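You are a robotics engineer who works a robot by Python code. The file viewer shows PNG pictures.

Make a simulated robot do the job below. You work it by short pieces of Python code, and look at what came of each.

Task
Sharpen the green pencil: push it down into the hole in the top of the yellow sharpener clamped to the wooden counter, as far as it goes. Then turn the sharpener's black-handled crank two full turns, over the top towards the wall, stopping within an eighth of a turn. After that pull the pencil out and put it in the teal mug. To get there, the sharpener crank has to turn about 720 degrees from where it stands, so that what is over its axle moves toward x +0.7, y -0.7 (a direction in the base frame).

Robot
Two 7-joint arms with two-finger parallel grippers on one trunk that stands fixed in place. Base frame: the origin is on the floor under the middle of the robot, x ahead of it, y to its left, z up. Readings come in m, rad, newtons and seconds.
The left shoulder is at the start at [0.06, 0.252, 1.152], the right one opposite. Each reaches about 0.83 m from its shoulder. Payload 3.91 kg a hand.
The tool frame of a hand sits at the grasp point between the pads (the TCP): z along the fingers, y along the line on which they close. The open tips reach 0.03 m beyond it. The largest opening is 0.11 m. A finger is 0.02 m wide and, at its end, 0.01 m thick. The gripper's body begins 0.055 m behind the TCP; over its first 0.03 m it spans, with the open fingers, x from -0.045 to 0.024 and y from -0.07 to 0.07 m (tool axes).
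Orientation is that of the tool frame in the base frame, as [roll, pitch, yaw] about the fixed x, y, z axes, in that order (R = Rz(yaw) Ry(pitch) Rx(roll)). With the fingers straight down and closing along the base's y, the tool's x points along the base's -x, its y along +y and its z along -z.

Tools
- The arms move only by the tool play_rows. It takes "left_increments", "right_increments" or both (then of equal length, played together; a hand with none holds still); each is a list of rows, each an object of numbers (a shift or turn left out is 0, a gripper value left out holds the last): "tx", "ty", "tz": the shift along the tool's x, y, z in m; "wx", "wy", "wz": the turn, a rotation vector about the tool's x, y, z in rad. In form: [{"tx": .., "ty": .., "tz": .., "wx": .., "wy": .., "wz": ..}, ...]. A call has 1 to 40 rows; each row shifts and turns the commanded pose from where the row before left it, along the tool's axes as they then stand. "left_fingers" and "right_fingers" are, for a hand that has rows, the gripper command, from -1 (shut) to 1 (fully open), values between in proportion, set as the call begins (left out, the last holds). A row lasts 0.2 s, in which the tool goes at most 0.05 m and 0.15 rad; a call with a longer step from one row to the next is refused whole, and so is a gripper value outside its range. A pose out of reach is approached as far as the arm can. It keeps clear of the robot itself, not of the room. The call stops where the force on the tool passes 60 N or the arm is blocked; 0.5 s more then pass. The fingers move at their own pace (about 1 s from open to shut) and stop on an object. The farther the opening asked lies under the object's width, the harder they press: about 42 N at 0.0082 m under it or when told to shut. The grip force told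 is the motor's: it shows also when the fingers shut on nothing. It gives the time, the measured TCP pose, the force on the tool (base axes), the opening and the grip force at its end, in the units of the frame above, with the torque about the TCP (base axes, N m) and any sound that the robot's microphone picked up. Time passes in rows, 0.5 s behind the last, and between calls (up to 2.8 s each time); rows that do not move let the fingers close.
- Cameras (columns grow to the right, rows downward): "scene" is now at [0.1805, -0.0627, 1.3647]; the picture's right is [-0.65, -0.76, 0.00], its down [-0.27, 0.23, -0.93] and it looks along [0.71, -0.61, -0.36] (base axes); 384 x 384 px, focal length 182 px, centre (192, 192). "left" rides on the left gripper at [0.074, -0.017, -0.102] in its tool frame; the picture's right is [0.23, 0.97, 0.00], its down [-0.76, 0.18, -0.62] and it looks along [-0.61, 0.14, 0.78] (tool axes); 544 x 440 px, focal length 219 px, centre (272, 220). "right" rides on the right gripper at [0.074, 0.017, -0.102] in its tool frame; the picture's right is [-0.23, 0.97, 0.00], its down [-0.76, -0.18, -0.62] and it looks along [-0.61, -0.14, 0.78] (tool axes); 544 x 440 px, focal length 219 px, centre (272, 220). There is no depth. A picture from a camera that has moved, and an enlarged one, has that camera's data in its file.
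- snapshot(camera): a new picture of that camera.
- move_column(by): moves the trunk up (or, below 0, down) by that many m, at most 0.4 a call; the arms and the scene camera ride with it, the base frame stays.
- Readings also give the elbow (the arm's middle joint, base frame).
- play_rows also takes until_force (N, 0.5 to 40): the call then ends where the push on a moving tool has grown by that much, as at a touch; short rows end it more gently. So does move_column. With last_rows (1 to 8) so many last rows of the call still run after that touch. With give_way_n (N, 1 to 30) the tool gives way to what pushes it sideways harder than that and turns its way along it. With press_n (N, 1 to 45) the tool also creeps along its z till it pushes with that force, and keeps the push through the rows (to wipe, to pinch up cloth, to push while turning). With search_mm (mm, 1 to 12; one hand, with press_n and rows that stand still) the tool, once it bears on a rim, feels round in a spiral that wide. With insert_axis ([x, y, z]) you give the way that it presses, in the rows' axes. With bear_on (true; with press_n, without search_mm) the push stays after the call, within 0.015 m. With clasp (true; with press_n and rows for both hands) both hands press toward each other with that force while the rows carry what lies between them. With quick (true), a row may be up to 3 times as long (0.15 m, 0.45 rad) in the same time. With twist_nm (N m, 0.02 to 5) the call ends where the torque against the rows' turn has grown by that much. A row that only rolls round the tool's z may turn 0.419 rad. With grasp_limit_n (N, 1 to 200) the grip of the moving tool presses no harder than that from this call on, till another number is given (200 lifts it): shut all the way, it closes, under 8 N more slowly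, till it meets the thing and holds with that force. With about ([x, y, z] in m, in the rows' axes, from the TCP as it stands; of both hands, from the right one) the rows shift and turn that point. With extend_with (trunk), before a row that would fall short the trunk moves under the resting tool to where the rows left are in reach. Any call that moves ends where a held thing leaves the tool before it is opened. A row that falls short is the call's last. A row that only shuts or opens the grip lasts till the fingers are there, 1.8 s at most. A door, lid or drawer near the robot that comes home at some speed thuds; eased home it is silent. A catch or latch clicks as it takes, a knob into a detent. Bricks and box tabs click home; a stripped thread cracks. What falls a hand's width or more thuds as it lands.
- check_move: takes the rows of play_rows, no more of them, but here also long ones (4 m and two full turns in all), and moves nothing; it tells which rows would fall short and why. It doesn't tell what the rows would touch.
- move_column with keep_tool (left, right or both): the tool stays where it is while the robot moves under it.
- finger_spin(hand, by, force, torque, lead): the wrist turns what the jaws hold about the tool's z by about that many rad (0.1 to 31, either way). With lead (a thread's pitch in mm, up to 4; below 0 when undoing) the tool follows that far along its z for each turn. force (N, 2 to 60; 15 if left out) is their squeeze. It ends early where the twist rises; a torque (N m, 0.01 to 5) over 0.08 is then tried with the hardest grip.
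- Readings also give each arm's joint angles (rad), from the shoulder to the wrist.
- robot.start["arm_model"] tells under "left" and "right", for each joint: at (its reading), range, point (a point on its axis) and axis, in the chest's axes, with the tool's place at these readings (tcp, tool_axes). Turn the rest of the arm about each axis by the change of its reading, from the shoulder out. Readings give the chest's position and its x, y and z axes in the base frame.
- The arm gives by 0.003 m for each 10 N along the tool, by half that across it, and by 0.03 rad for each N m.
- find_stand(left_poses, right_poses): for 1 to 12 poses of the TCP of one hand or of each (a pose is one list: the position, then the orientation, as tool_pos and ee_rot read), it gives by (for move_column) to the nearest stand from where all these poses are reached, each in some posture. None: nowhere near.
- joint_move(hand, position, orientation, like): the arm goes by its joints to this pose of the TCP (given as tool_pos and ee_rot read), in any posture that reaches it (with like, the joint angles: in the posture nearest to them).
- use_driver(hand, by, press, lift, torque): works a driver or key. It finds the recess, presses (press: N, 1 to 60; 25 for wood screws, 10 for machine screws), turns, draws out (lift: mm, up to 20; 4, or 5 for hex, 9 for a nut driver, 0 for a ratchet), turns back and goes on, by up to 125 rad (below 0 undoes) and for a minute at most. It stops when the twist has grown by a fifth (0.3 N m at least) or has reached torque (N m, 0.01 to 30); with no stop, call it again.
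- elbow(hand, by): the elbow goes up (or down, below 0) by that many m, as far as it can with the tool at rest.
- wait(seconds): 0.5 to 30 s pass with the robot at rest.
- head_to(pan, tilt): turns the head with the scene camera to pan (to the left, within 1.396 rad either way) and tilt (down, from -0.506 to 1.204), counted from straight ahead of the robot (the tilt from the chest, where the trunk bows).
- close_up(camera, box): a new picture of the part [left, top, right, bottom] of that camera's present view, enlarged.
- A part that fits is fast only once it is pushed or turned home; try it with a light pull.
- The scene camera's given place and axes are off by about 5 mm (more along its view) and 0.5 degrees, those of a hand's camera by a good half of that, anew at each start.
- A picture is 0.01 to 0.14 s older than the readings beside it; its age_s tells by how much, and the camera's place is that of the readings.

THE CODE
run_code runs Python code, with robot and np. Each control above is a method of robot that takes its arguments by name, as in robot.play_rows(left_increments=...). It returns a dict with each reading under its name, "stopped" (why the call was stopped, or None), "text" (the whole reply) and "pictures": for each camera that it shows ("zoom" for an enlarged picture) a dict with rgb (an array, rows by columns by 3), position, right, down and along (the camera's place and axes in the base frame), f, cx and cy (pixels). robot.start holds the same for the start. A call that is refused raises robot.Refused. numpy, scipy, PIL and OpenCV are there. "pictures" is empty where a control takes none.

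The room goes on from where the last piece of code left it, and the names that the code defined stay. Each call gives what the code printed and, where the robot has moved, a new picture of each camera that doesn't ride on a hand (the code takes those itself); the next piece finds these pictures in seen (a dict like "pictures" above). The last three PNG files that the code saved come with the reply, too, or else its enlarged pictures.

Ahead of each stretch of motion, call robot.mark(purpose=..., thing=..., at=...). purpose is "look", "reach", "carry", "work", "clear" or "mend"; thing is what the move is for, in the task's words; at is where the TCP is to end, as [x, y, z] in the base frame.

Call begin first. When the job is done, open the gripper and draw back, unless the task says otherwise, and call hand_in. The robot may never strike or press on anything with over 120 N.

Request:
begin()

```text
The code runs in /workdir/runs/start0.
time_s: 0.0
left_tool_pos: [0.3646, -0.0225, 1.3188]
left_ee_rot: [3.141, 0.0, -3.141]
left_contact_force: [0.0, 0.5, 0.1]
left_wrist_torque: [-0.01, 0.03, -0.01]
left_grip_width: 0.11
left_grasp_force: 0.1
left_joint angles: [2.677, 0.07, -1.272, 1.311, 2.187, -2.004, 1.487]
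left_elbow: [0.319, 0.2477, 1.3681]
right_tool_pos: [0.4051, -0.4215, 1.2244]
right_ee_rot: [-3.14, 0.001, 3.141]
right_contact_force: [0.0, 0.6, 0.8]
right_wrist_torque: [0.0, -0.04, 0.0]
right_grip_width: 0.11
right_grasp_force: 0.0
right_joint angles: [0.284, 2.19, 0.483, 1.709, 2.224, -1.724, 0.394]
right_elbow: [0.1192, -0.5148, 1.3525]
trunk travel left (down, up): [-0.414, 0.1]
chest position: [0.0419, -0.0, 1.1599]
chest axes: [[0.9037, -0.0002, -0.4281], [0.0002, 1.0, 0.0], [0.4281, -0.0001, 0.9037]]
head pan, tilt: [-0.709, 0.367]
at 0 s; pictures: scene
```

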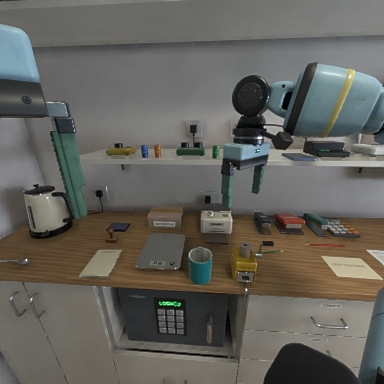

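```python
from PIL import Image
import json
print(robot.start.keys())
print(robot.start['arm_model'])
def save(p,name,scale=1):
    im=Image.fromarray(p['rgb'])
    if scale!=1: im=im.resize((int(im.width*scale),int(im.height*scale)),Image.LANCZOS)
    im.save(name)
def cam(p): return {k:(np.round(v,4).tolist() if hasattr(v,'__len__') else v) for k,v in p.items() if k!='rgb'}
r=robot.close_up(camera='scene',box=[180,200,320,340]); z1=r['pictures']['zoom']; print(cam(z1), z1['rgb'].shape); save(z1,'z1.png')
r=robot.snapshot(camera='left'); L0=r['pictures']['left']; save(L0,'l0.png',1.5); print(cam(L0))
r=robot.snapshot(camera='right'); R0=r['pictures']['right']; save(R0,'r0.png',1.5); print(cam(R0))
```

```text
dict_keys(['stopped', 'text', 'time_s', 'left_tool_pos', 'left_ee_rot', 'left_contact_force', 'left_wrist_torque', 'left_grip_width', 'left_grasp_force', 'left_joint angles', 'left_elbow', 'right_tool_pos', 'right_ee_rot', 'right_contact_force', 'right_wrist_torque', 'right_grip_width', 'right_grasp_force', 'right_joint angles', 'right_elbow', 'trunk travel left (down, up)', 'chest position', 'chest axes', 'head pan, tilt', 'pictures', 'arm_model'])
{'left': {'at': [2.67768, 0.06929, -1.27269, 1.31144, 2.18777, -2.00434, 1.4865], 'range': [[-1.15192, 2.96706], [-0.40143, 2.56563], [-2.56563, 2.56563], [0.03491, 2.51327], [-2.86234, 2.86234], [-2.00713, 2.00713], [-3.00197, 3.00197]], 'point': [[0.02, 0.182, 0.0], [0.02, 0.252, 0.0], [0.0646, 0.2589, 0.0891], [0.1616, 0.2464, 0.3026], [0.1654, 0.1669, 0.3676], [0.1423, -0.022, 0.4539], [0.1658, -0.022, 0.4042]], 'axis': [[0.0, -1.0, 0.0], [-0.8943, 0.0, 0.4475], [-0.4465, -0.0691, -0.8921], [0.8639, -0.2931, -0.4096], [0.1109, 0.904, -0.413], [-0.9005, -0.0844, -0.4265], [-0.4281, 0.0006, 0.9037]], 'slides': [False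, False, False, False, False, False, False], 'tcp': [0.2236, -0.0221, 0.2822], 'tool_axes': [[-0.9037, -0.0001, -0.4281], [0.0001, 1.0, -0.0006], [0.4281, -0.0006, -0.9037]]}, 'right': {'at': [0.28501, 2.19056, 0.48433, 1.7092, 2.2239, -1.72508, 0.39497], 'range': [[-1.15192, 2.96706], [-0.40143, 2.56563], [-2.56563, 2.56563], [0.03491, 2.51327], [-2.86234, 2.86234], [-2.00713, 2.00713], [-3.00197, 3.00197]], 'point': [[0.02, -0.182, 0.0], [0.02, -0.252, 0.0], [0.0037, -0.3333, 0.0557], [-0.0121, -0.5148, 0.2039], [0.0607, -0.5005, 0.2751], [0.219, -0.4211, 0.3858], [0.2426, -0.4211, 0.3361]], 'axis': [[0.0, -1.0, 0.0], [-0.9596, 0.0, -0.2812], [-0.1634, -0.814, 0.5574], [-0.6494, 0.5141, 0.5604], [0.7581, 0.3801, 0.5299], [0.3475, -0.9231, 0.165], [0.4287, -0.0001, -0.9034]], 'slides': [False, False, False, False, False, False, False], 'tcp': [0.3005, -0.4211, 0.2141], 'tool_axes': [[-0.9034, 0.0001, -0.4287], [0.0002, 1.0, -0.0001], [0.4287, -0.0001, -0.9034]]}}
{'position': [0.1805, -0.0627, 1.3647], 'right': [-0.6506, -0.7594, 0.0], 'down': [-0.2724, 0.2333, -0.9335], 'along': [0.7089, -0.6073, -0.3586], 'f': 497.9, 'cx': 32.9, 'cy': -21.9, 'age_s': 0.034} (384, 384, 3)
{'position': [0.2898, -0.0392, 1.4219], 'right': [-0.2264, 0.9741, -0.0004], 'down': [0.761, 0.1771, 0.624], 'along': [0.6079, 0.141, -0.7814], 'f': 218.6, 'cx': 272.0, 'cy': 220.0, 'age_s': 0.039}
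{'position': [0.3316, -0.4044, 1.3276], 'right': [0.226, 0.9742, 0.0001], 'down': [0.7609, -0.1767, 0.6243], 'along': [0.6082, -0.141, -0.7812], 'f': 218.6, 'cx': 272.0, 'cy': 220.0, 'age_s': 0.025}
at 0 s; pictures: z1.png, l0.png, r0.png
```

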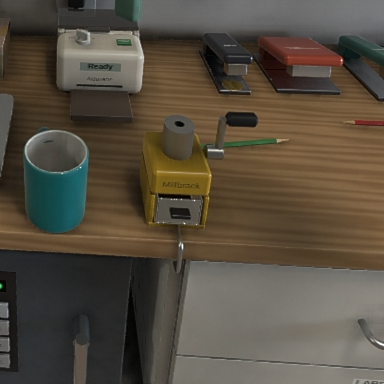

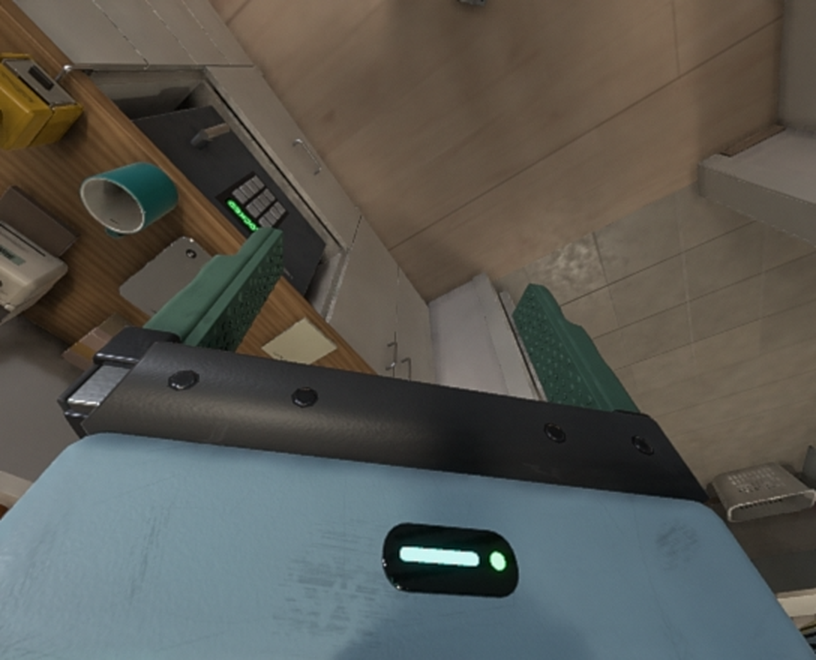

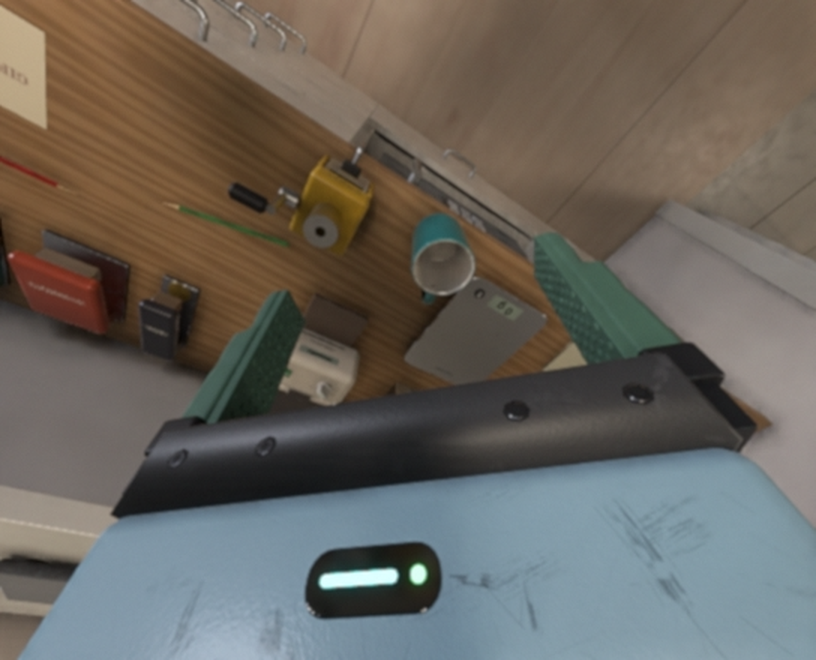

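```python
def zoom(c,box,name,scale=2):
    r=robot.close_up(camera=c,box=box); p=r['pictures']['zoom']; save(p,name,scale); print(name,cam(p),p['rgb'].shape); return p
zs=zoom('scene',[224,230,292,298],'zs.png',2.5)
zr=zoom('right',[100,80,260,200],'zr.png',2)
zl=zoom('left',[0,20,140,170],'zl.png',2)
```

```text
zs.png {'position': [0.1805, -0.0627, 1.3647], 'right': [-0.6506, -0.7594, 0.0], 'down': [-0.2724, 0.2333, -0.9335], 'along': [0.7089, -0.6073, -0.3586], 'f': 1025.0, 'cx': -180.7, 'cy': -214.6, 'age_s': 0.034} (384, 384, 3)
zr.png {'position': [0.3316, -0.4044, 1.3276], 'right': [0.226, 0.9742, 0.0001], 'down': [0.7609, -0.1767, 0.6243], 'along': [0.6082, -0.141, -0.7812], 'f': 743.4, 'cx': 584.8, 'cy': 492.0, 'age_s': 0.025} (440, 544, 3)
zl.png {'position': [0.2898, -0.0392, 1.4219], 'right': [-0.2264, 0.9741, -0.0004], 'down': [0.761, 0.1771, 0.624], 'along': [0.6079, 0.141, -0.7814], 'f': 641.4, 'cx': 797.9, 'cy': 586.7, 'age_s': 0.039} (440, 544, 3)
at 0 s; pictures: zs.png, zr.png, zl.png
```

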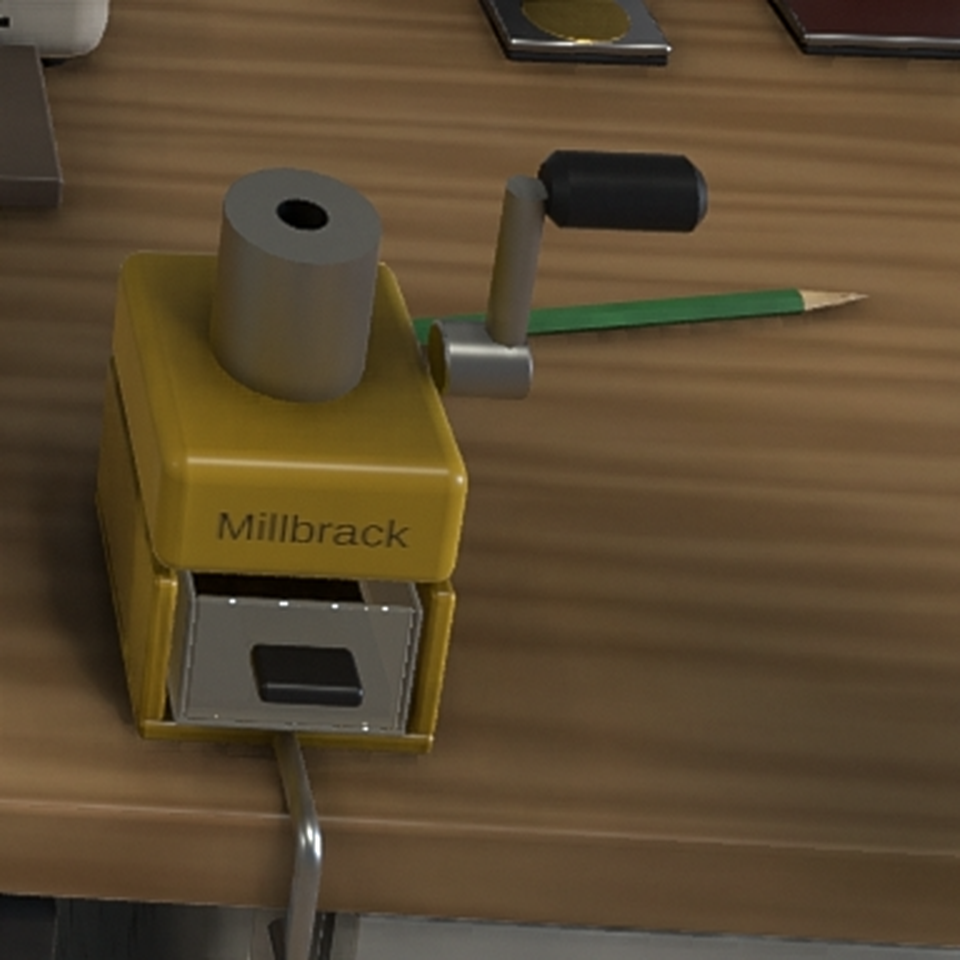

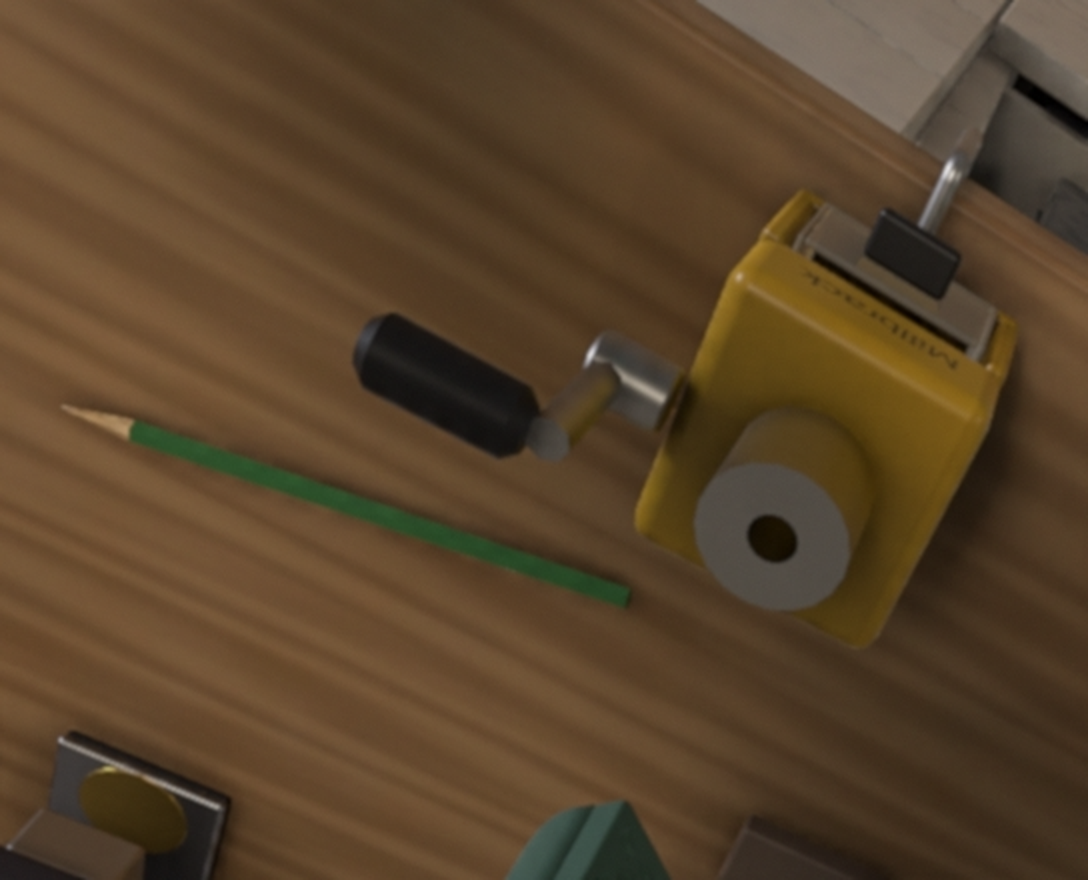

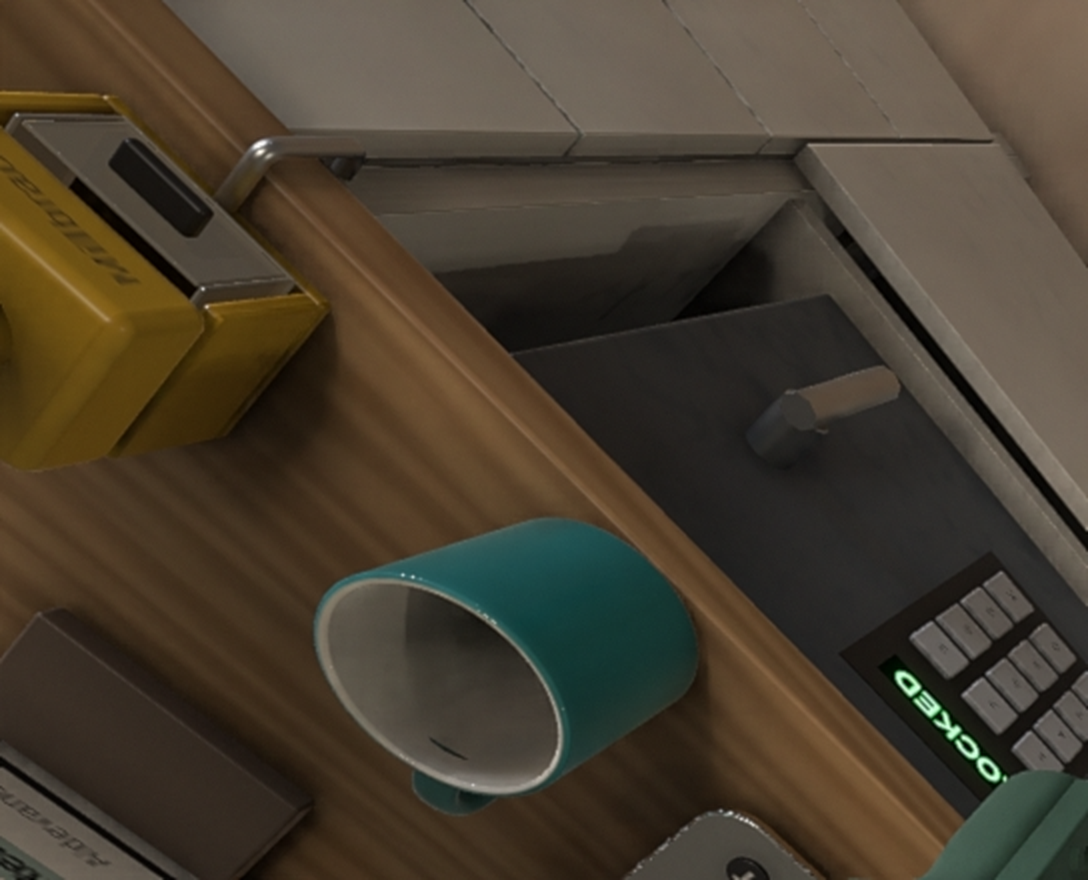

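```python
np.set_printoptions(precision=4,suppress=True)
def ray(p,u,v,s=1):
    u=u/s; v=v/s
    d=np.array(p['along'])+np.array(p['right'])*(u-p['cx'])/p['f']+np.array(p['down'])*(v-p['cy'])/p['f']
    return np.array(p['position'],float), d/np.linalg.norm(d)
def tri(*rays):
    A=np.zeros((3,3));b=np.zeros(3)
    for o,d in rays:
        M=np.eye(3)-np.outer(d,d);A+=M;b+=M@o
    x=np.linalg.solve(A,b)
    res=[np.linalg.norm((np.eye(3)-np.outer(d,d))@(x-o)) for o,d in rays]
    return x,np.round(res,4)
def onz(r,z):
    o,d=r; return o+d*(z-o[2])/d[2]
def proj(p,X,s=1):
    v=np.array(X)-np.array(p['position']); z=v@np.array(p['along'])
    return np.array([p['cx']+p['f']*(v@np.array(p['right']))/z, p['cy']+p['f']*(v@np.array(p['down']))/z])*s
pts={'hole':((302,213),(772,538)),'tip':((868,295),(62,406)),'cone':((803,300),(132,430)),
'armtop':((525,187),(548,440)),'hend':((703,192),(366,347)),'hstart':((546,189),(530,430)),
'baseFR':((432,750),(806,192)),'baseFL':((141,737),(1016,322)),'hub_end':((530,370),(597,358)),'staplerL':((510,55),(228,800)),'staplerR':((668,57),(68,735))}
for k,(a,b) in pts.items():
    print(k,*tri(ray(zs,*a,2.5),ray(zr,*b,2)))
print('baseFL 3',tri(ray(zs,141,737,2.5),ray(zr,1016,322,2),ray(zl,328,310,2)))
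print('baseFR 3',tri(ray(zs,432,750,2.5),ray(zr,806,192,2),ray(zl,112,96,2)))
zs2=zoom('scene',[172,232,236,296],'zs2.png',2.5)
zr2=zoom('right',[250,125,350,215],'zr2.png',2)
zs3=zoom('scene',[150,130,384,364],'zs3.png',2.5)
```

```text
hole [ 0.4479 -0.53    0.9777] [0.0009 0.0009]
tip [ 0.3983 -0.7697  0.8583] [0.0008 0.0008]
cone [ 0.41   -0.7538  0.8576] [0.0011 0.0011]
armtop [ 0.412  -0.5667  0.9877] [0.0013 0.0013]
hend [ 0.3839 -0.5955  0.9885] [0.0006 0.0006]
hstart [ 0.4087 -0.5698  0.9876] [0.001 0.001]
baseFR [ 0.3942 -0.525   0.8562] [0.0001 0.0001]
baseFL [ 0.4423 -0.477   0.8541] [0.0008 0.0008]
hub_end [ 0.4067 -0.5701  0.9361] [0.0002 0.0002]
staplerL [ 0.5381 -0.8115  0.8523] [0.0012 0.0012]
staplerR [ 0.5    -0.8483  0.8549] [0.0013 0.0013]
baseFL 3 (array([ 0.4401, -0.4761,  0.8597]), array([0.0032, 0.0003, 0.003 ]))
baseFR 3 (array([ 0.3915, -0.5235,  0.8615]), array([0.0027, 0.0018, 0.0036]))
zs2.png {'position': [0.1805, -0.0627, 1.3647], 'right': [-0.6506, -0.7594, 0.0], 'down': [-0.2724, 0.2333, -0.9335], 'along': [0.7089, -0.6073, -0.3586], 'f': 1089.1, 'cx': 120.0, 'cy': -240.0, 'age_s': 0.034} (384, 384, 3)
zr2.png {'position': [0.3316, -0.4044, 1.3276], 'right': [0.226, 0.9742, 0.0001], 'down': [0.7609, -0.1767, 0.6243], 'along': [0.6082, -0.141, -0.7812], 'f': 1069.0, 'cx': 135.1, 'cy': 464.4, 'age_s': 0.025} (440, 544, 3)
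zs3.png {'position': [0.1805, -0.0627, 1.3647], 'right': [-0.6506, -0.7594, 0.0], 'down': [-0.2724, 0.2333, -0.9335], 'along': [0.7089, -0.6073, -0.3586], 'f': 297.9, 'cx': 68.9, 'cy': 101.7, 'age_s': 0.034} (384, 384, 3)
at 0 s; pictures: zs2.png, zr2.png, zs3.png
```

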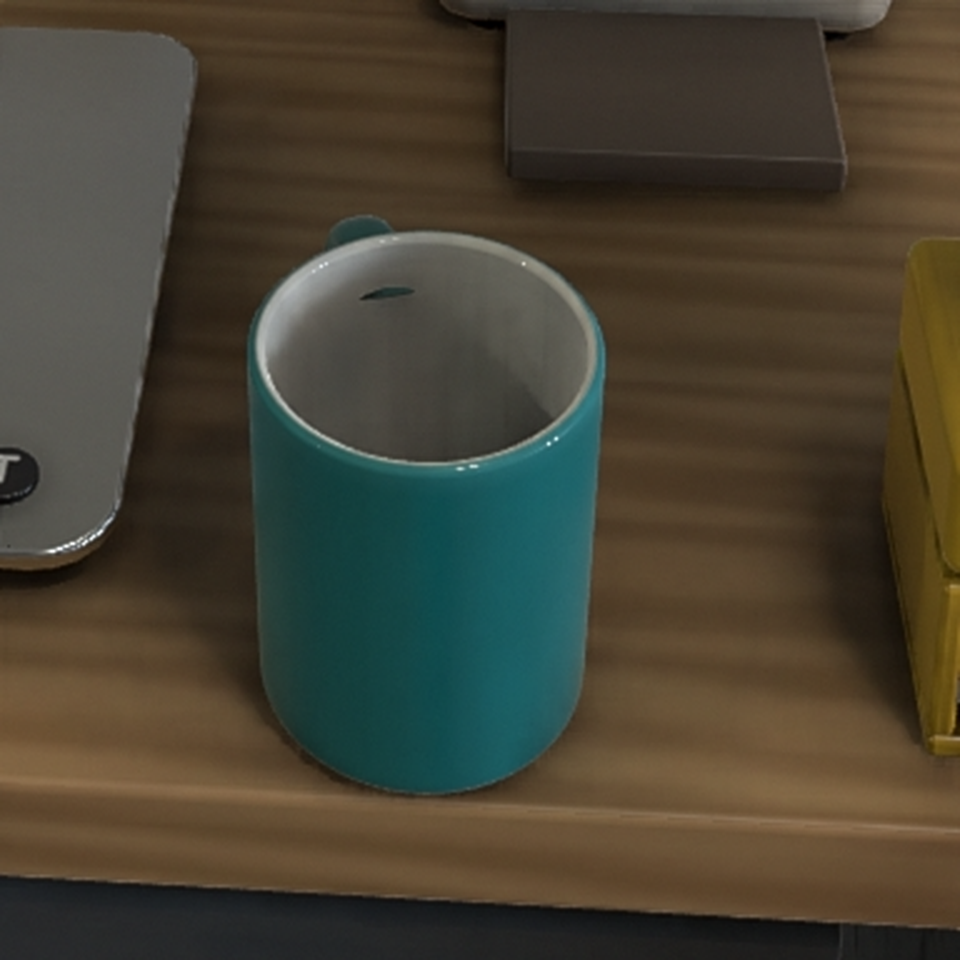

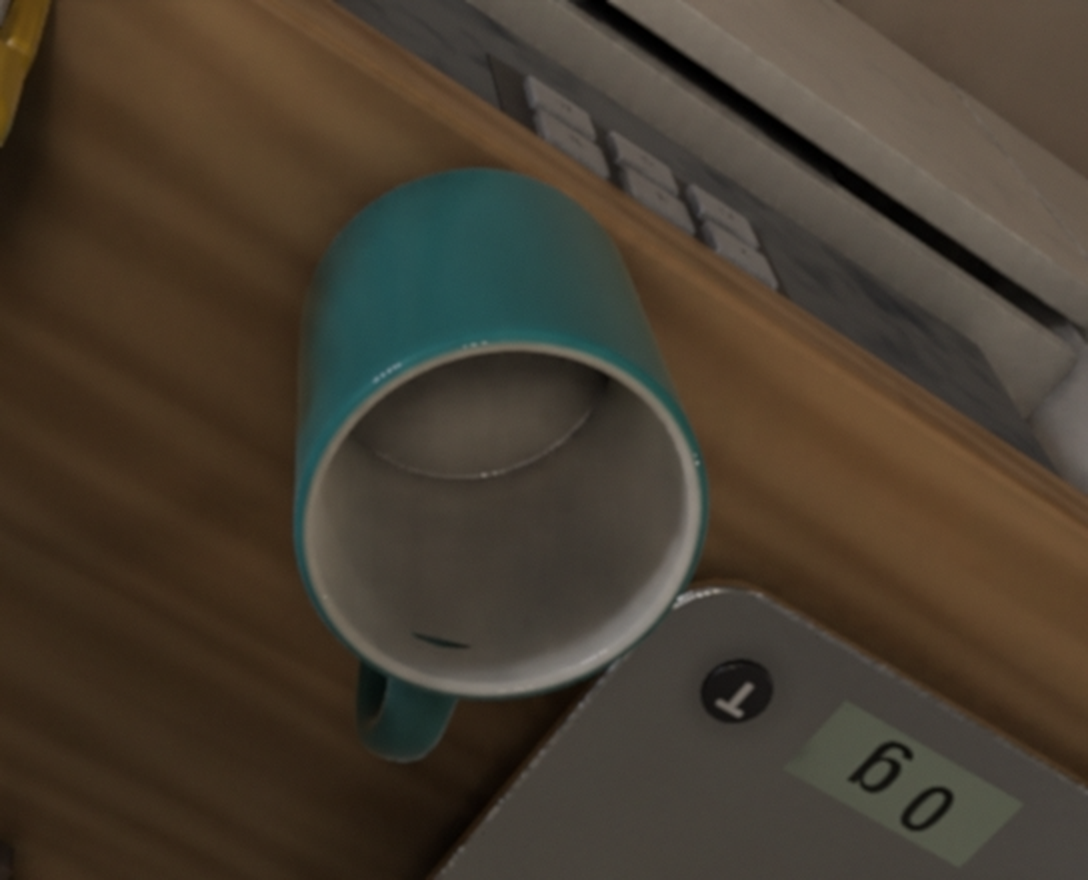

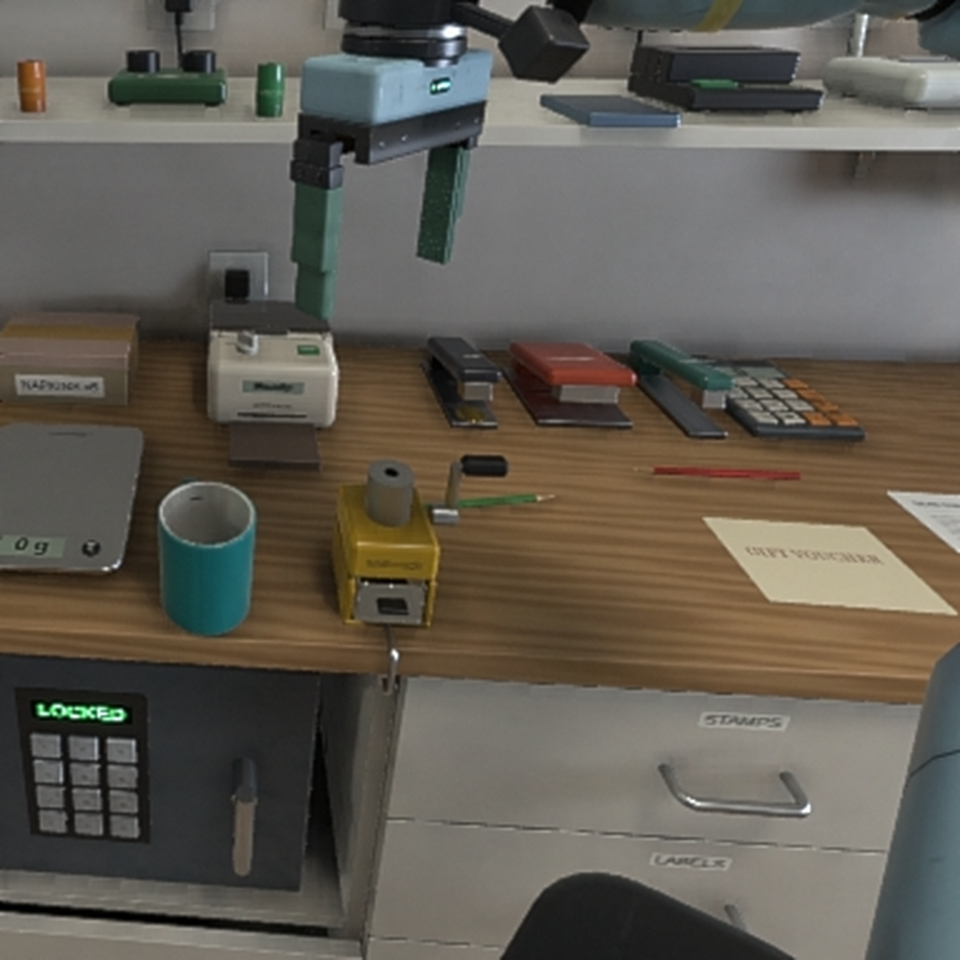

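```python
from scipy.spatial.transform import Rotation as Rot, Slerp
from scipy.optimize import least_squares
W=np.array([1,-1,0])/2**.5; A=np.array([-1,-1,0])/2**.5; Z=np.array([0,0,1.])
def loc(X): X=np.array(X); return np.array([X@A,X@W,X[2]])
tip=onz(ray(zr,62,406,2),0.858); butt=onz(ray(zr,628,598,2),0.858)
print('tip',tip,loc(tip),'butt',butt,loc(butt),np.linalg.norm(tip-butt))
mug,res=tri(ray(zs2,427,347,2.5),ray(zr2,502,519,2),ray(zl,440,685,2)); print('mug',mug,res,loc(mug))
print(tri(ray(zs2,427,347,2.5),ray(zr2,502,519,2)))
for k,(a,b) in pts.items(): print(k,loc(tri(ray(zs,*a,2.5),ray(zr,*b,2))[0]))
for uv in [(640,525),(865,645),(738,275),(980,420)]: print('top corner',loc(onz(ray(zr,*uv,2),0.94)))
print('top FL',loc(tri(ray(zs,175,462,2.5),ray(zr,978,418,2))[0]))
AM=robot.start['arm_model']['right']
def fk(q,st):
    C=np.array(st['chest axes']).T; c0=np.array(st['chest position'])
    R=np.eye(3); t=np.zeros(3); P=[]
    for i in range(7):
        ax=np.array(AM['axis'][i]); ax/=np.linalg.norm(ax); p=np.array(AM['point'][i])
        P.append(c0+C@(R@p+t))
        Ri=Rot.from_rotvec(ax*(q[i]-AM['at'][i])).as_matrix()
        t=t+R@(p-Ri@p); R=R@Ri
    return c0+C@(R@np.array(AM['tcp'])+t), C@R@np.array(AM['tool_axes']).T, np.array(P)
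lo,hi=np.array(AM['range']).T
def ik(p,R,q0,st):
    def f(q):
        pp,RR,_=fk(q,st)
        return np.r_[(pp-p)*10,Rot.from_matrix(RR@R.T).as_rotvec(),0.01*(q-q0)]
    s=least_squares(f,np.clip(q0,lo+1e-3,hi-1e-3),bounds=(lo,hi)); return s.x,np.linalg.norm(s.fun[:6])
st=robot.start
q0=np.array(st['right_joint angles']); print(fk(q0,st))
d=(tip-butt)/np.linalg.norm(tip-butt)
def frame(x,z):
    z=z/np.linalg.norm(z); x=x-(x@z)*z; x/=np.linalg.norm(x); return np.c_[x,np.cross(z,x),z]
hole=np.array([0.4479,-0.53,0.9777]); hmid=np.array([0.396,-0.583,0.988])
for sgn in (1,-1):
  for th in (0,15,30):
    t=np.radians(th); z=-Z*np.cos(t)+d*np.sin(t); Rp=frame(sgn*d,z); g=tip-d*0.125
    q,e=ik(g-z*0.027,Rp,q0,st); print(sgn,th,'pick',q,round(e,3),fk(q,st)[2][3])
    for az in (0,25):
        h=-A*np.cos(np.radians(az))+W*np.sin(np.radians(az))
        z2=h*np.cos(t)-Z*np.sin(t); Ri=frame(-sgn*Z,z2)
        q2,e=ik(hole+Z*0.13-z2*0.027,Ri,q,st); print('   ins',az,q2,round(e,3),fk(q2,st)[2][3])
  for tl in (20,30,45):
    t=np.radians(tl); z=-Z*np.cos(t)-A*np.sin(t); Rc=frame(sgn*A,z)
    for off in (0*Z,0.05*W-0.05*Z,-0.1*Z,-0.05*W-0.05*Z):
        q3,e=ik(hmid+off-z*0.015,Rc,q2,st); print('   crank',tl,q3,round(e,3))
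```

```text
tip [ 0.3977 -0.7704  0.858 ] [0.2636 0.8259 0.858 ] butt [ 0.495  -0.6284  0.858 ] [0.0943 0.7944 0.858 ] 0.1721643648616752
mug [ 0.5315 -0.4046  0.9544] [0.0039 0.0017 0.0039] [-0.0897  0.6619  0.9544]
(array([ 0.5366, -0.4051,  0.9481]), array([0.0001, 0.0001]))
hole [0.0581 0.6915 0.9777]
tip [0.2626 0.8259 0.8583]
cone [0.2431 0.8229 0.8576]
armtop [0.1094 0.6921 0.9877]
hend [0.1496 0.6925 0.9885]
hstart [0.1139 0.6919 0.9876]
baseFR [0.0925 0.65   0.8562]
baseFL [0.0245 0.65   0.8541]
hub_end [0.1156 0.6907 0.9361]
staplerL [0.1934 0.9543 0.8523]
staplerR [0.2463 0.9534 0.8549]
top corner [0.0911 0.7248 0.94  ]
top corner [0.0253 0.7248 0.94  ]
top corner [0.0921 0.6523 0.94  ]
top corner [0.0266 0.6521 0.94  ]
top FL [0.0262 0.6541 0.9345]
(array([ 0.4053, -0.4214,  1.224 ]), array([[-0.9999,  0.0004, -0.0004],
       [ 0.0003,  1.    ,  0.0009],
       [ 0.0004,  0.0008, -0.9999]]), array([[ 0.0599, -0.182 ,  1.1513],
       [ 0.0599, -0.252 ,  1.1513],
       [ 0.0691, -0.3333,  1.2086],
       [ 0.1183, -0.515 ,  1.3491],
       [ 0.2147, -0.5008,  1.3821],
       [ 0.4053, -0.4216,  1.414 ],
       [ 0.4053, -0.4216,  1.359 ]]))
1 0 pick [-0.6904  2.0005  0.5046  1.0246  2.1116 -1.1303 -1.3076] 0.0 [ 0.2085 -0.5486  1.192 ]
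   ins 0 [-0.2466  1.1967  0.9036  1.5821  2.758  -1.0787 -1.3717] 0.0 [ 0.0108 -0.5704  1.0626]
   ins 25 [-0.4229  0.999   1.0786  1.9884  2.3725 -0.5111 -1.0279] 0.0 [-0.0511 -0.5462  1.0382]
1 15 pick [-0.6938  2.1224  0.4201  1.0766  1.9405 -1.1573 -1.0991] 0.0 [ 0.2391 -0.5291  1.2043]
   ins 0 [-0.2601  1.2539  1.0266  1.6005  2.4598 -1.1662 -1.11  ] 0.0 [ 0.0205 -0.5762  1.0808]
   ins 25 [-0.4252  1.0748  1.2095  1.9928  1.9687 -0.7466 -0.5613] 0.0 [-0.0353 -0.5581  1.0568]
1 30 pick [-0.7604  2.2662  0.354   1.07    1.8357 -1.2221 -0.9396] 0.0 [ 0.2764 -0.5009  1.2047]
   ins 0 [-0.251   1.3422  1.0952  1.6063  2.2281 -1.3022 -0.9108] 0.0 [ 0.0388 -0.5822  1.1045]
   ins 25 [-0.3416  1.1885  1.2462  1.9575  1.7857 -1.0567 -0.3292] 0.0 [-0.0024 -0.5714  1.0754]
   crank 20 [-0.4973  1.4116  1.127   1.6569  1.7504 -1.5231 -0.826 ] 0.0
   crank 20 [-0.5926  1.5533  0.9832  1.4117  1.8632 -1.3227 -1.0039] 0.0
   crank 20 [-0.5929  1.4122  0.9128  1.6368  1.7567 -1.2244 -0.9104] 0.0
   crank 20 [-0.5708  1.2679  1.1004  1.8759  1.6772 -1.4254 -0.7565] 0.0
   crank 30 [-0.4635  1.3403  1.1067  1.634   1.8552 -1.4452 -0.9164] 0.0
   crank 30 [-0.5516  1.4977  0.9368  1.3795  2.0122 -1.255  -1.1272] 0.0
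   crank 30 [-0.4963  1.334   0.8422  1.599   1.8789 -1.1743 -1.0493] 0.0
   crank 30 [-0.5235  1.186   1.0734  1.8457  1.7777 -1.3516 -0.871 ] 0.0
   crank 45 [-0.3431  1.2346  1.0147  1.5834  2.015  -1.3711 -1.0633] 0.0
   crank 45 [-0.3525  1.4196  0.7318  1.3077  2.2474 -1.2087 -1.331 ] 0.0
   crank 45 [-0.1926  1.1582  0.6906  1.5157  1.9699 -1.2376 -1.2258] 0.0
   crank 45 [-0.3852  1.0598  0.9909  1.7797  1.9256 -1.307  -1.0472] 0.0
-1 0 pick [-0.597   2.1266  0.1713  1.0244  2.4065 -1.0191  1.7293] 0.0 [ 0.23   -0.5321  1.2171]
   ins 0 [-0.2762  1.2049  0.9169  1.5823  2.7787 -1.0733  1.7545] 0.0 [ 0.0098 -0.5713  1.0664]
   ins 25 [-0.5037  1.0211  1.1118  1.9885  2.4749 -0.4768  2.0313] 0.0 [-0.0548 -0.5498  1.0523]
-1 15 pick [-0.6293  2.2591  0.1165  1.0764  2.2243 -1.0241  1.9575] 0.0 [ 0.2621 -0.5069  1.2277]
   ins 0 [-0.2548  1.2528  1.0236  1.6006  2.4571 -1.1674  2.0334] 0.0 [ 0.0206 -0.5761  1.0802]
   ins 25 [-0.4488  1.0789  1.2216  1.9929  1.9815 -0.7347  2.5729] 0.0 [-0.0366 -0.5587  1.0602]
-1 30 pick [-0.7203  2.3818  0.1128  1.0698  2.063  -1.1031  2.1498] 0.0 [ 0.2953 -0.4788  1.2207]
   ins 0 [-0.2081  1.3369  1.0651  1.6065  2.2153 -1.3117  2.2385] 0.0 [ 0.0402 -0.5818  1.1015]
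   ins 25 [ 1.1111  2.1413 -0.8856  1.9577  2.8623 -0.4607  2.0521] 0.0 [-0.0246 -0.5446  1.2888]
   crank 20 [ 0.4511  2.1329 -0.5609  1.6573  2.5494 -0.912   1.9025] 0.0
   crank 20 [ 1.1381  1.5918 -0.7792  1.4119  1.8952 -1.2966  2.1291] 0.0
   crank 20 [ 0.4057  1.8897 -0.5483  1.6371  2.2894 -0.8097  1.9972] 0.0
   crank 20 [ 0.545   2.1251 -0.7286  1.8762  2.4531 -0.7172  1.9656] 0.0
   crank 30 [ 0.7134  1.9992 -0.705   1.6343  2.5401 -0.953   1.8511] 0.0
   crank 30 [ 0.9746  1.6604 -0.7456  1.3798  2.1825 -1.1446  1.9457] 0.0
   crank 30 [ 0.7991  1.7982 -0.8733  1.5992  2.3797 -0.8351  1.8437] 0.0
   crank 30 [ 0.8071  2.0328 -0.9266  1.8459  2.5274 -0.7459  1.8257] 0.0
   crank 45 [ 1.0273  1.9163 -0.992   1.5836  2.7293 -0.9713  1.6405] 0.0
   crank 45 [ 0.9943  1.6901 -0.9199  1.3078  2.6122 -1.0588  1.6194] 0.0
   crank 45 [ 0.9999  1.7727 -1.154   1.5159  2.7906 -0.8424  1.447 ] 0.0
   crank 45 [ 1.108   1.9695 -1.2263  1.7799  2.7887 -0.7868  1.5161] 0.0
at 0 s; pictures: none, as the robot has not moved
```

```python
def glob(a,w,z): return A*a+W*w+Z*z
S={'r':robot.start}
def pose(r=None):
    r=r or S['r']; return np.array(r['right_tool_pos'],float), Rot.from_euler('xyz',r['right_ee_rot']).as_matrix()
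def rows_from(poses,start=None):
    p,R=start if start is not None else pose(); rows=[]
    for p2,R2 in poses:
        t=R.T@(p2-p); w=Rot.from_matrix(R.T@R2).as_rotvec()
        rows.append(dict(zip(('tx','ty','tz','wx','wy','wz'),map(float,np.r_[t,w])))); p,R=p2,R2
    return rows
def bez(P,s):
    P=[np.array(x,float) for x in P]
    while len(P)>1: P=[P[i]*(1-s)+P[i+1]*s for i in range(len(P)-1)]
    return P[0]
def rint(R0,R1,s): return R0@Rot.from_rotvec(Rot.from_matrix(R0.T@R1).as_rotvec()*s).as_matrix()
def sm(s,a=0,b=1):
    x=np.clip((s-a)/(b-a),0,1); return x*x*(3-2*x)
def sample(fn,dp=0.035,dr=0.12,ramp=2):
    ss=np.linspace(0,1,401); ps=[fn(s) for s in ss]
    c=np.r_[0,np.cumsum([max(np.linalg.norm(ps[i+1][0]-ps[i][0])/dp,Rot.from_matrix(ps[i][1].T@ps[i+1][1]).magnitude()/dr,1e-9) for i in range(400)])]
    n=int(np.ceil(c[-1]+ramp))
    v=np.array([min(1,(i+1)/(ramp+1),(n-i)/(ramp+1)) for i in range(n)]); cc=np.cumsum(v)/v.sum()*c[-1]
    return [fn(float(np.interp(x,c,ss))) for x in cc]
def show(r):
    p,R=pose(r)
    print('t',r['time_s'],'stopped',r['stopped'],'pos',p,'loc',loc(p),'rot',r['right_ee_rot'],'\n F',r['right_contact_force'],'Floc',loc(r['right_contact_force']),'T',r['right_wrist_torque'],'grip',r['right_grip_width'],r['right_grasp_force'],'\n q',r['right_joint angles'],'elbow',r['right_elbow'],'chest',r.get('chest position'))
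def play(poses,start=None,**kw):
    r=robot.play_rows(right_increments=rows_from(poses,start),**kw); S['r']=r; show(r)
    p,R=pose(r); print(' err',p-poses[-1][0],Rot.from_matrix(R@poses[-1][1].T).as_rotvec()); return r
def check(poses,start=None):
    r=robot.check_move(right_increments=rows_from(poses,start)); print(r['text']); return r
def fing(wd): return -1+2*wd/0.11
Rp=frame(d,-Z); g=tip-d*0.125
p0,Rs=pose()
pre=np.r_[g[:2],1.08]
path1=sample(lambda s:(bez([p0,np.r_[g[:2],1.2],pre],s),rint(Rs,Rp,sm(s,0,0.95))))
az=np.radians(18); h=-A*np.cos(az)+W*np.sin(az); Ri=frame(-Z,h)
rc=check(path1+[(np.r_[g[:2],0.885],Rp),(np.r_[g[:2],1.05],Rp),(hole+Z*0.15-h*0.027,Ri),(hole+Z*0.06-h*0.027,Ri)])
print(len(path1))
```

```text
every row is in reach
13
at 0 s; pictures: scene
```

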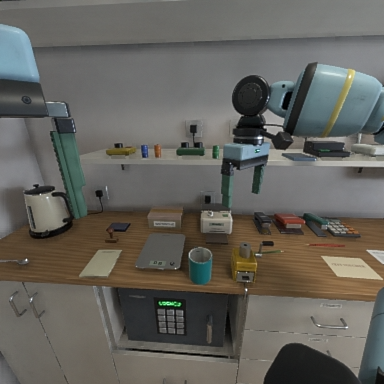

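```python
robot.mark(purpose='reach',thing='green pencil',at=[float(g[0]),float(g[1]),0.885])
r=play(path1,right_fingers=fing(0.036))
R1=robot.snapshot(camera='right')['pictures']['right']; save(R1,'r1.png',2); print(cam(R1)); st1=r
print(proj(R1,tip),proj(R1,butt),proj(R1,hole),proj(R1,hmid))
```

```text
t 3.2 stopped None pos [ 0.4694 -0.6668  1.0802] loc [0.1396 0.8034 1.0802] rot [3.141, -0.003, -2.176] 
 F [0.6, 0.0, -0.1] Floc [-0.4243  0.4243 -0.1   ] T [0.01, 0.03, 0.02] grip 0.0358 0.1 
 q [-0.274, 2.035, 0.531, 0.972, 1.988, -1.578, -1.286] elbow [0.1845, -0.5439, 1.2553] chest [0.0422, -0.0004, 1.1599]
 err [0.001  0.0005 0.0002] [-0.0021  0.0022 -0.0039]
{'position': [0.4122, -0.7177, 1.1837], 'right': [-0.6717, 0.7408, 0.0021], 'down': [0.581, 0.525, 0.6219], 'along': [0.4596, 0.419, -0.7831], 'f': 218.6, 'cx': 272.0, 'cy': 220.0, 'age_s': 0.033}
[243.0731 -10.5473] [278.4852 148.8769] [369.746  212.4734] [391.1716 154.7155]
at 3 s; pictures: scene, r1.png
```

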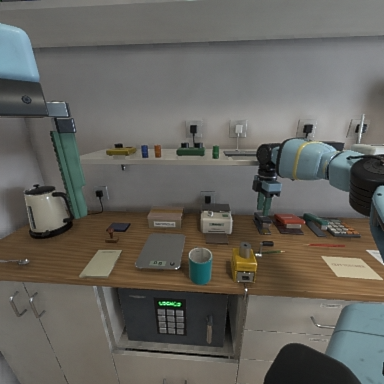

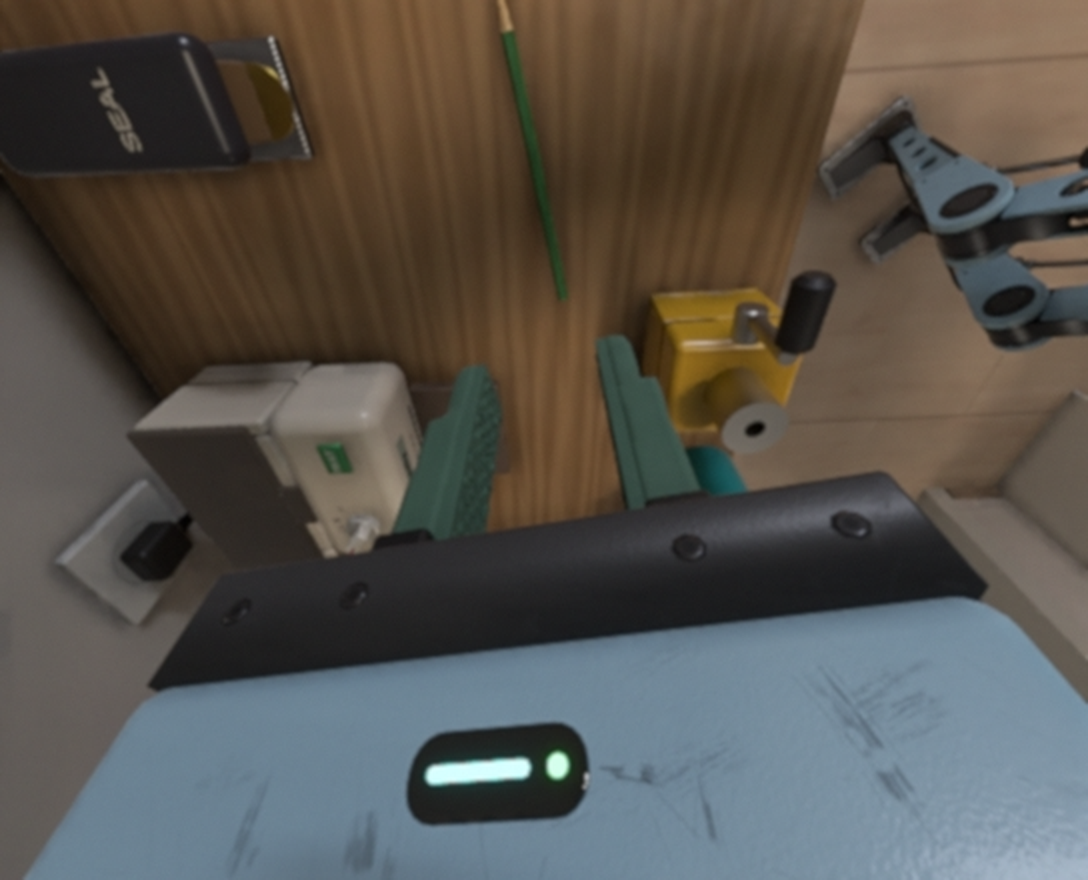

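```python
za=zoom('right',[312,125,432,235],'za.png',2)
zb=zoom('right',[130,0,330,162],'zb.png',2)
zc=zoom('right',[210,140,340,245],'zc.png',2)
```

```text
za.png {'position': [0.4122, -0.7177, 1.1837], 'right': [-0.6717, 0.7408, 0.0021], 'down': [0.581, 0.525, 0.6219], 'along': [0.4596, 0.419, -0.7831], 'f': 874.6, 'cx': -128.0, 'cy': 380.0, 'age_s': 0.033} (440, 544, 3)
zb.png {'position': [0.4122, -0.7177, 1.1837], 'right': [-0.6717, 0.7408, 0.0021], 'down': [0.581, 0.525, 0.6219], 'along': [0.4596, 0.419, -0.7831], 'f': 593.9, 'cx': 386.1, 'cy': 597.5, 'age_s': 0.033} (440, 544, 3)
zc.png {'position': [0.4122, -0.7177, 1.1837], 'right': [-0.6717, 0.7408, 0.0021], 'down': [0.581, 0.525, 0.6219], 'along': [0.4596, 0.419, -0.7831], 'f': 915.0, 'cx': 259.4, 'cy': 335.1, 'age_s': 0.033} (440, 544, 3)
at 3 s; pictures: za.png, zb.png, zc.png
```

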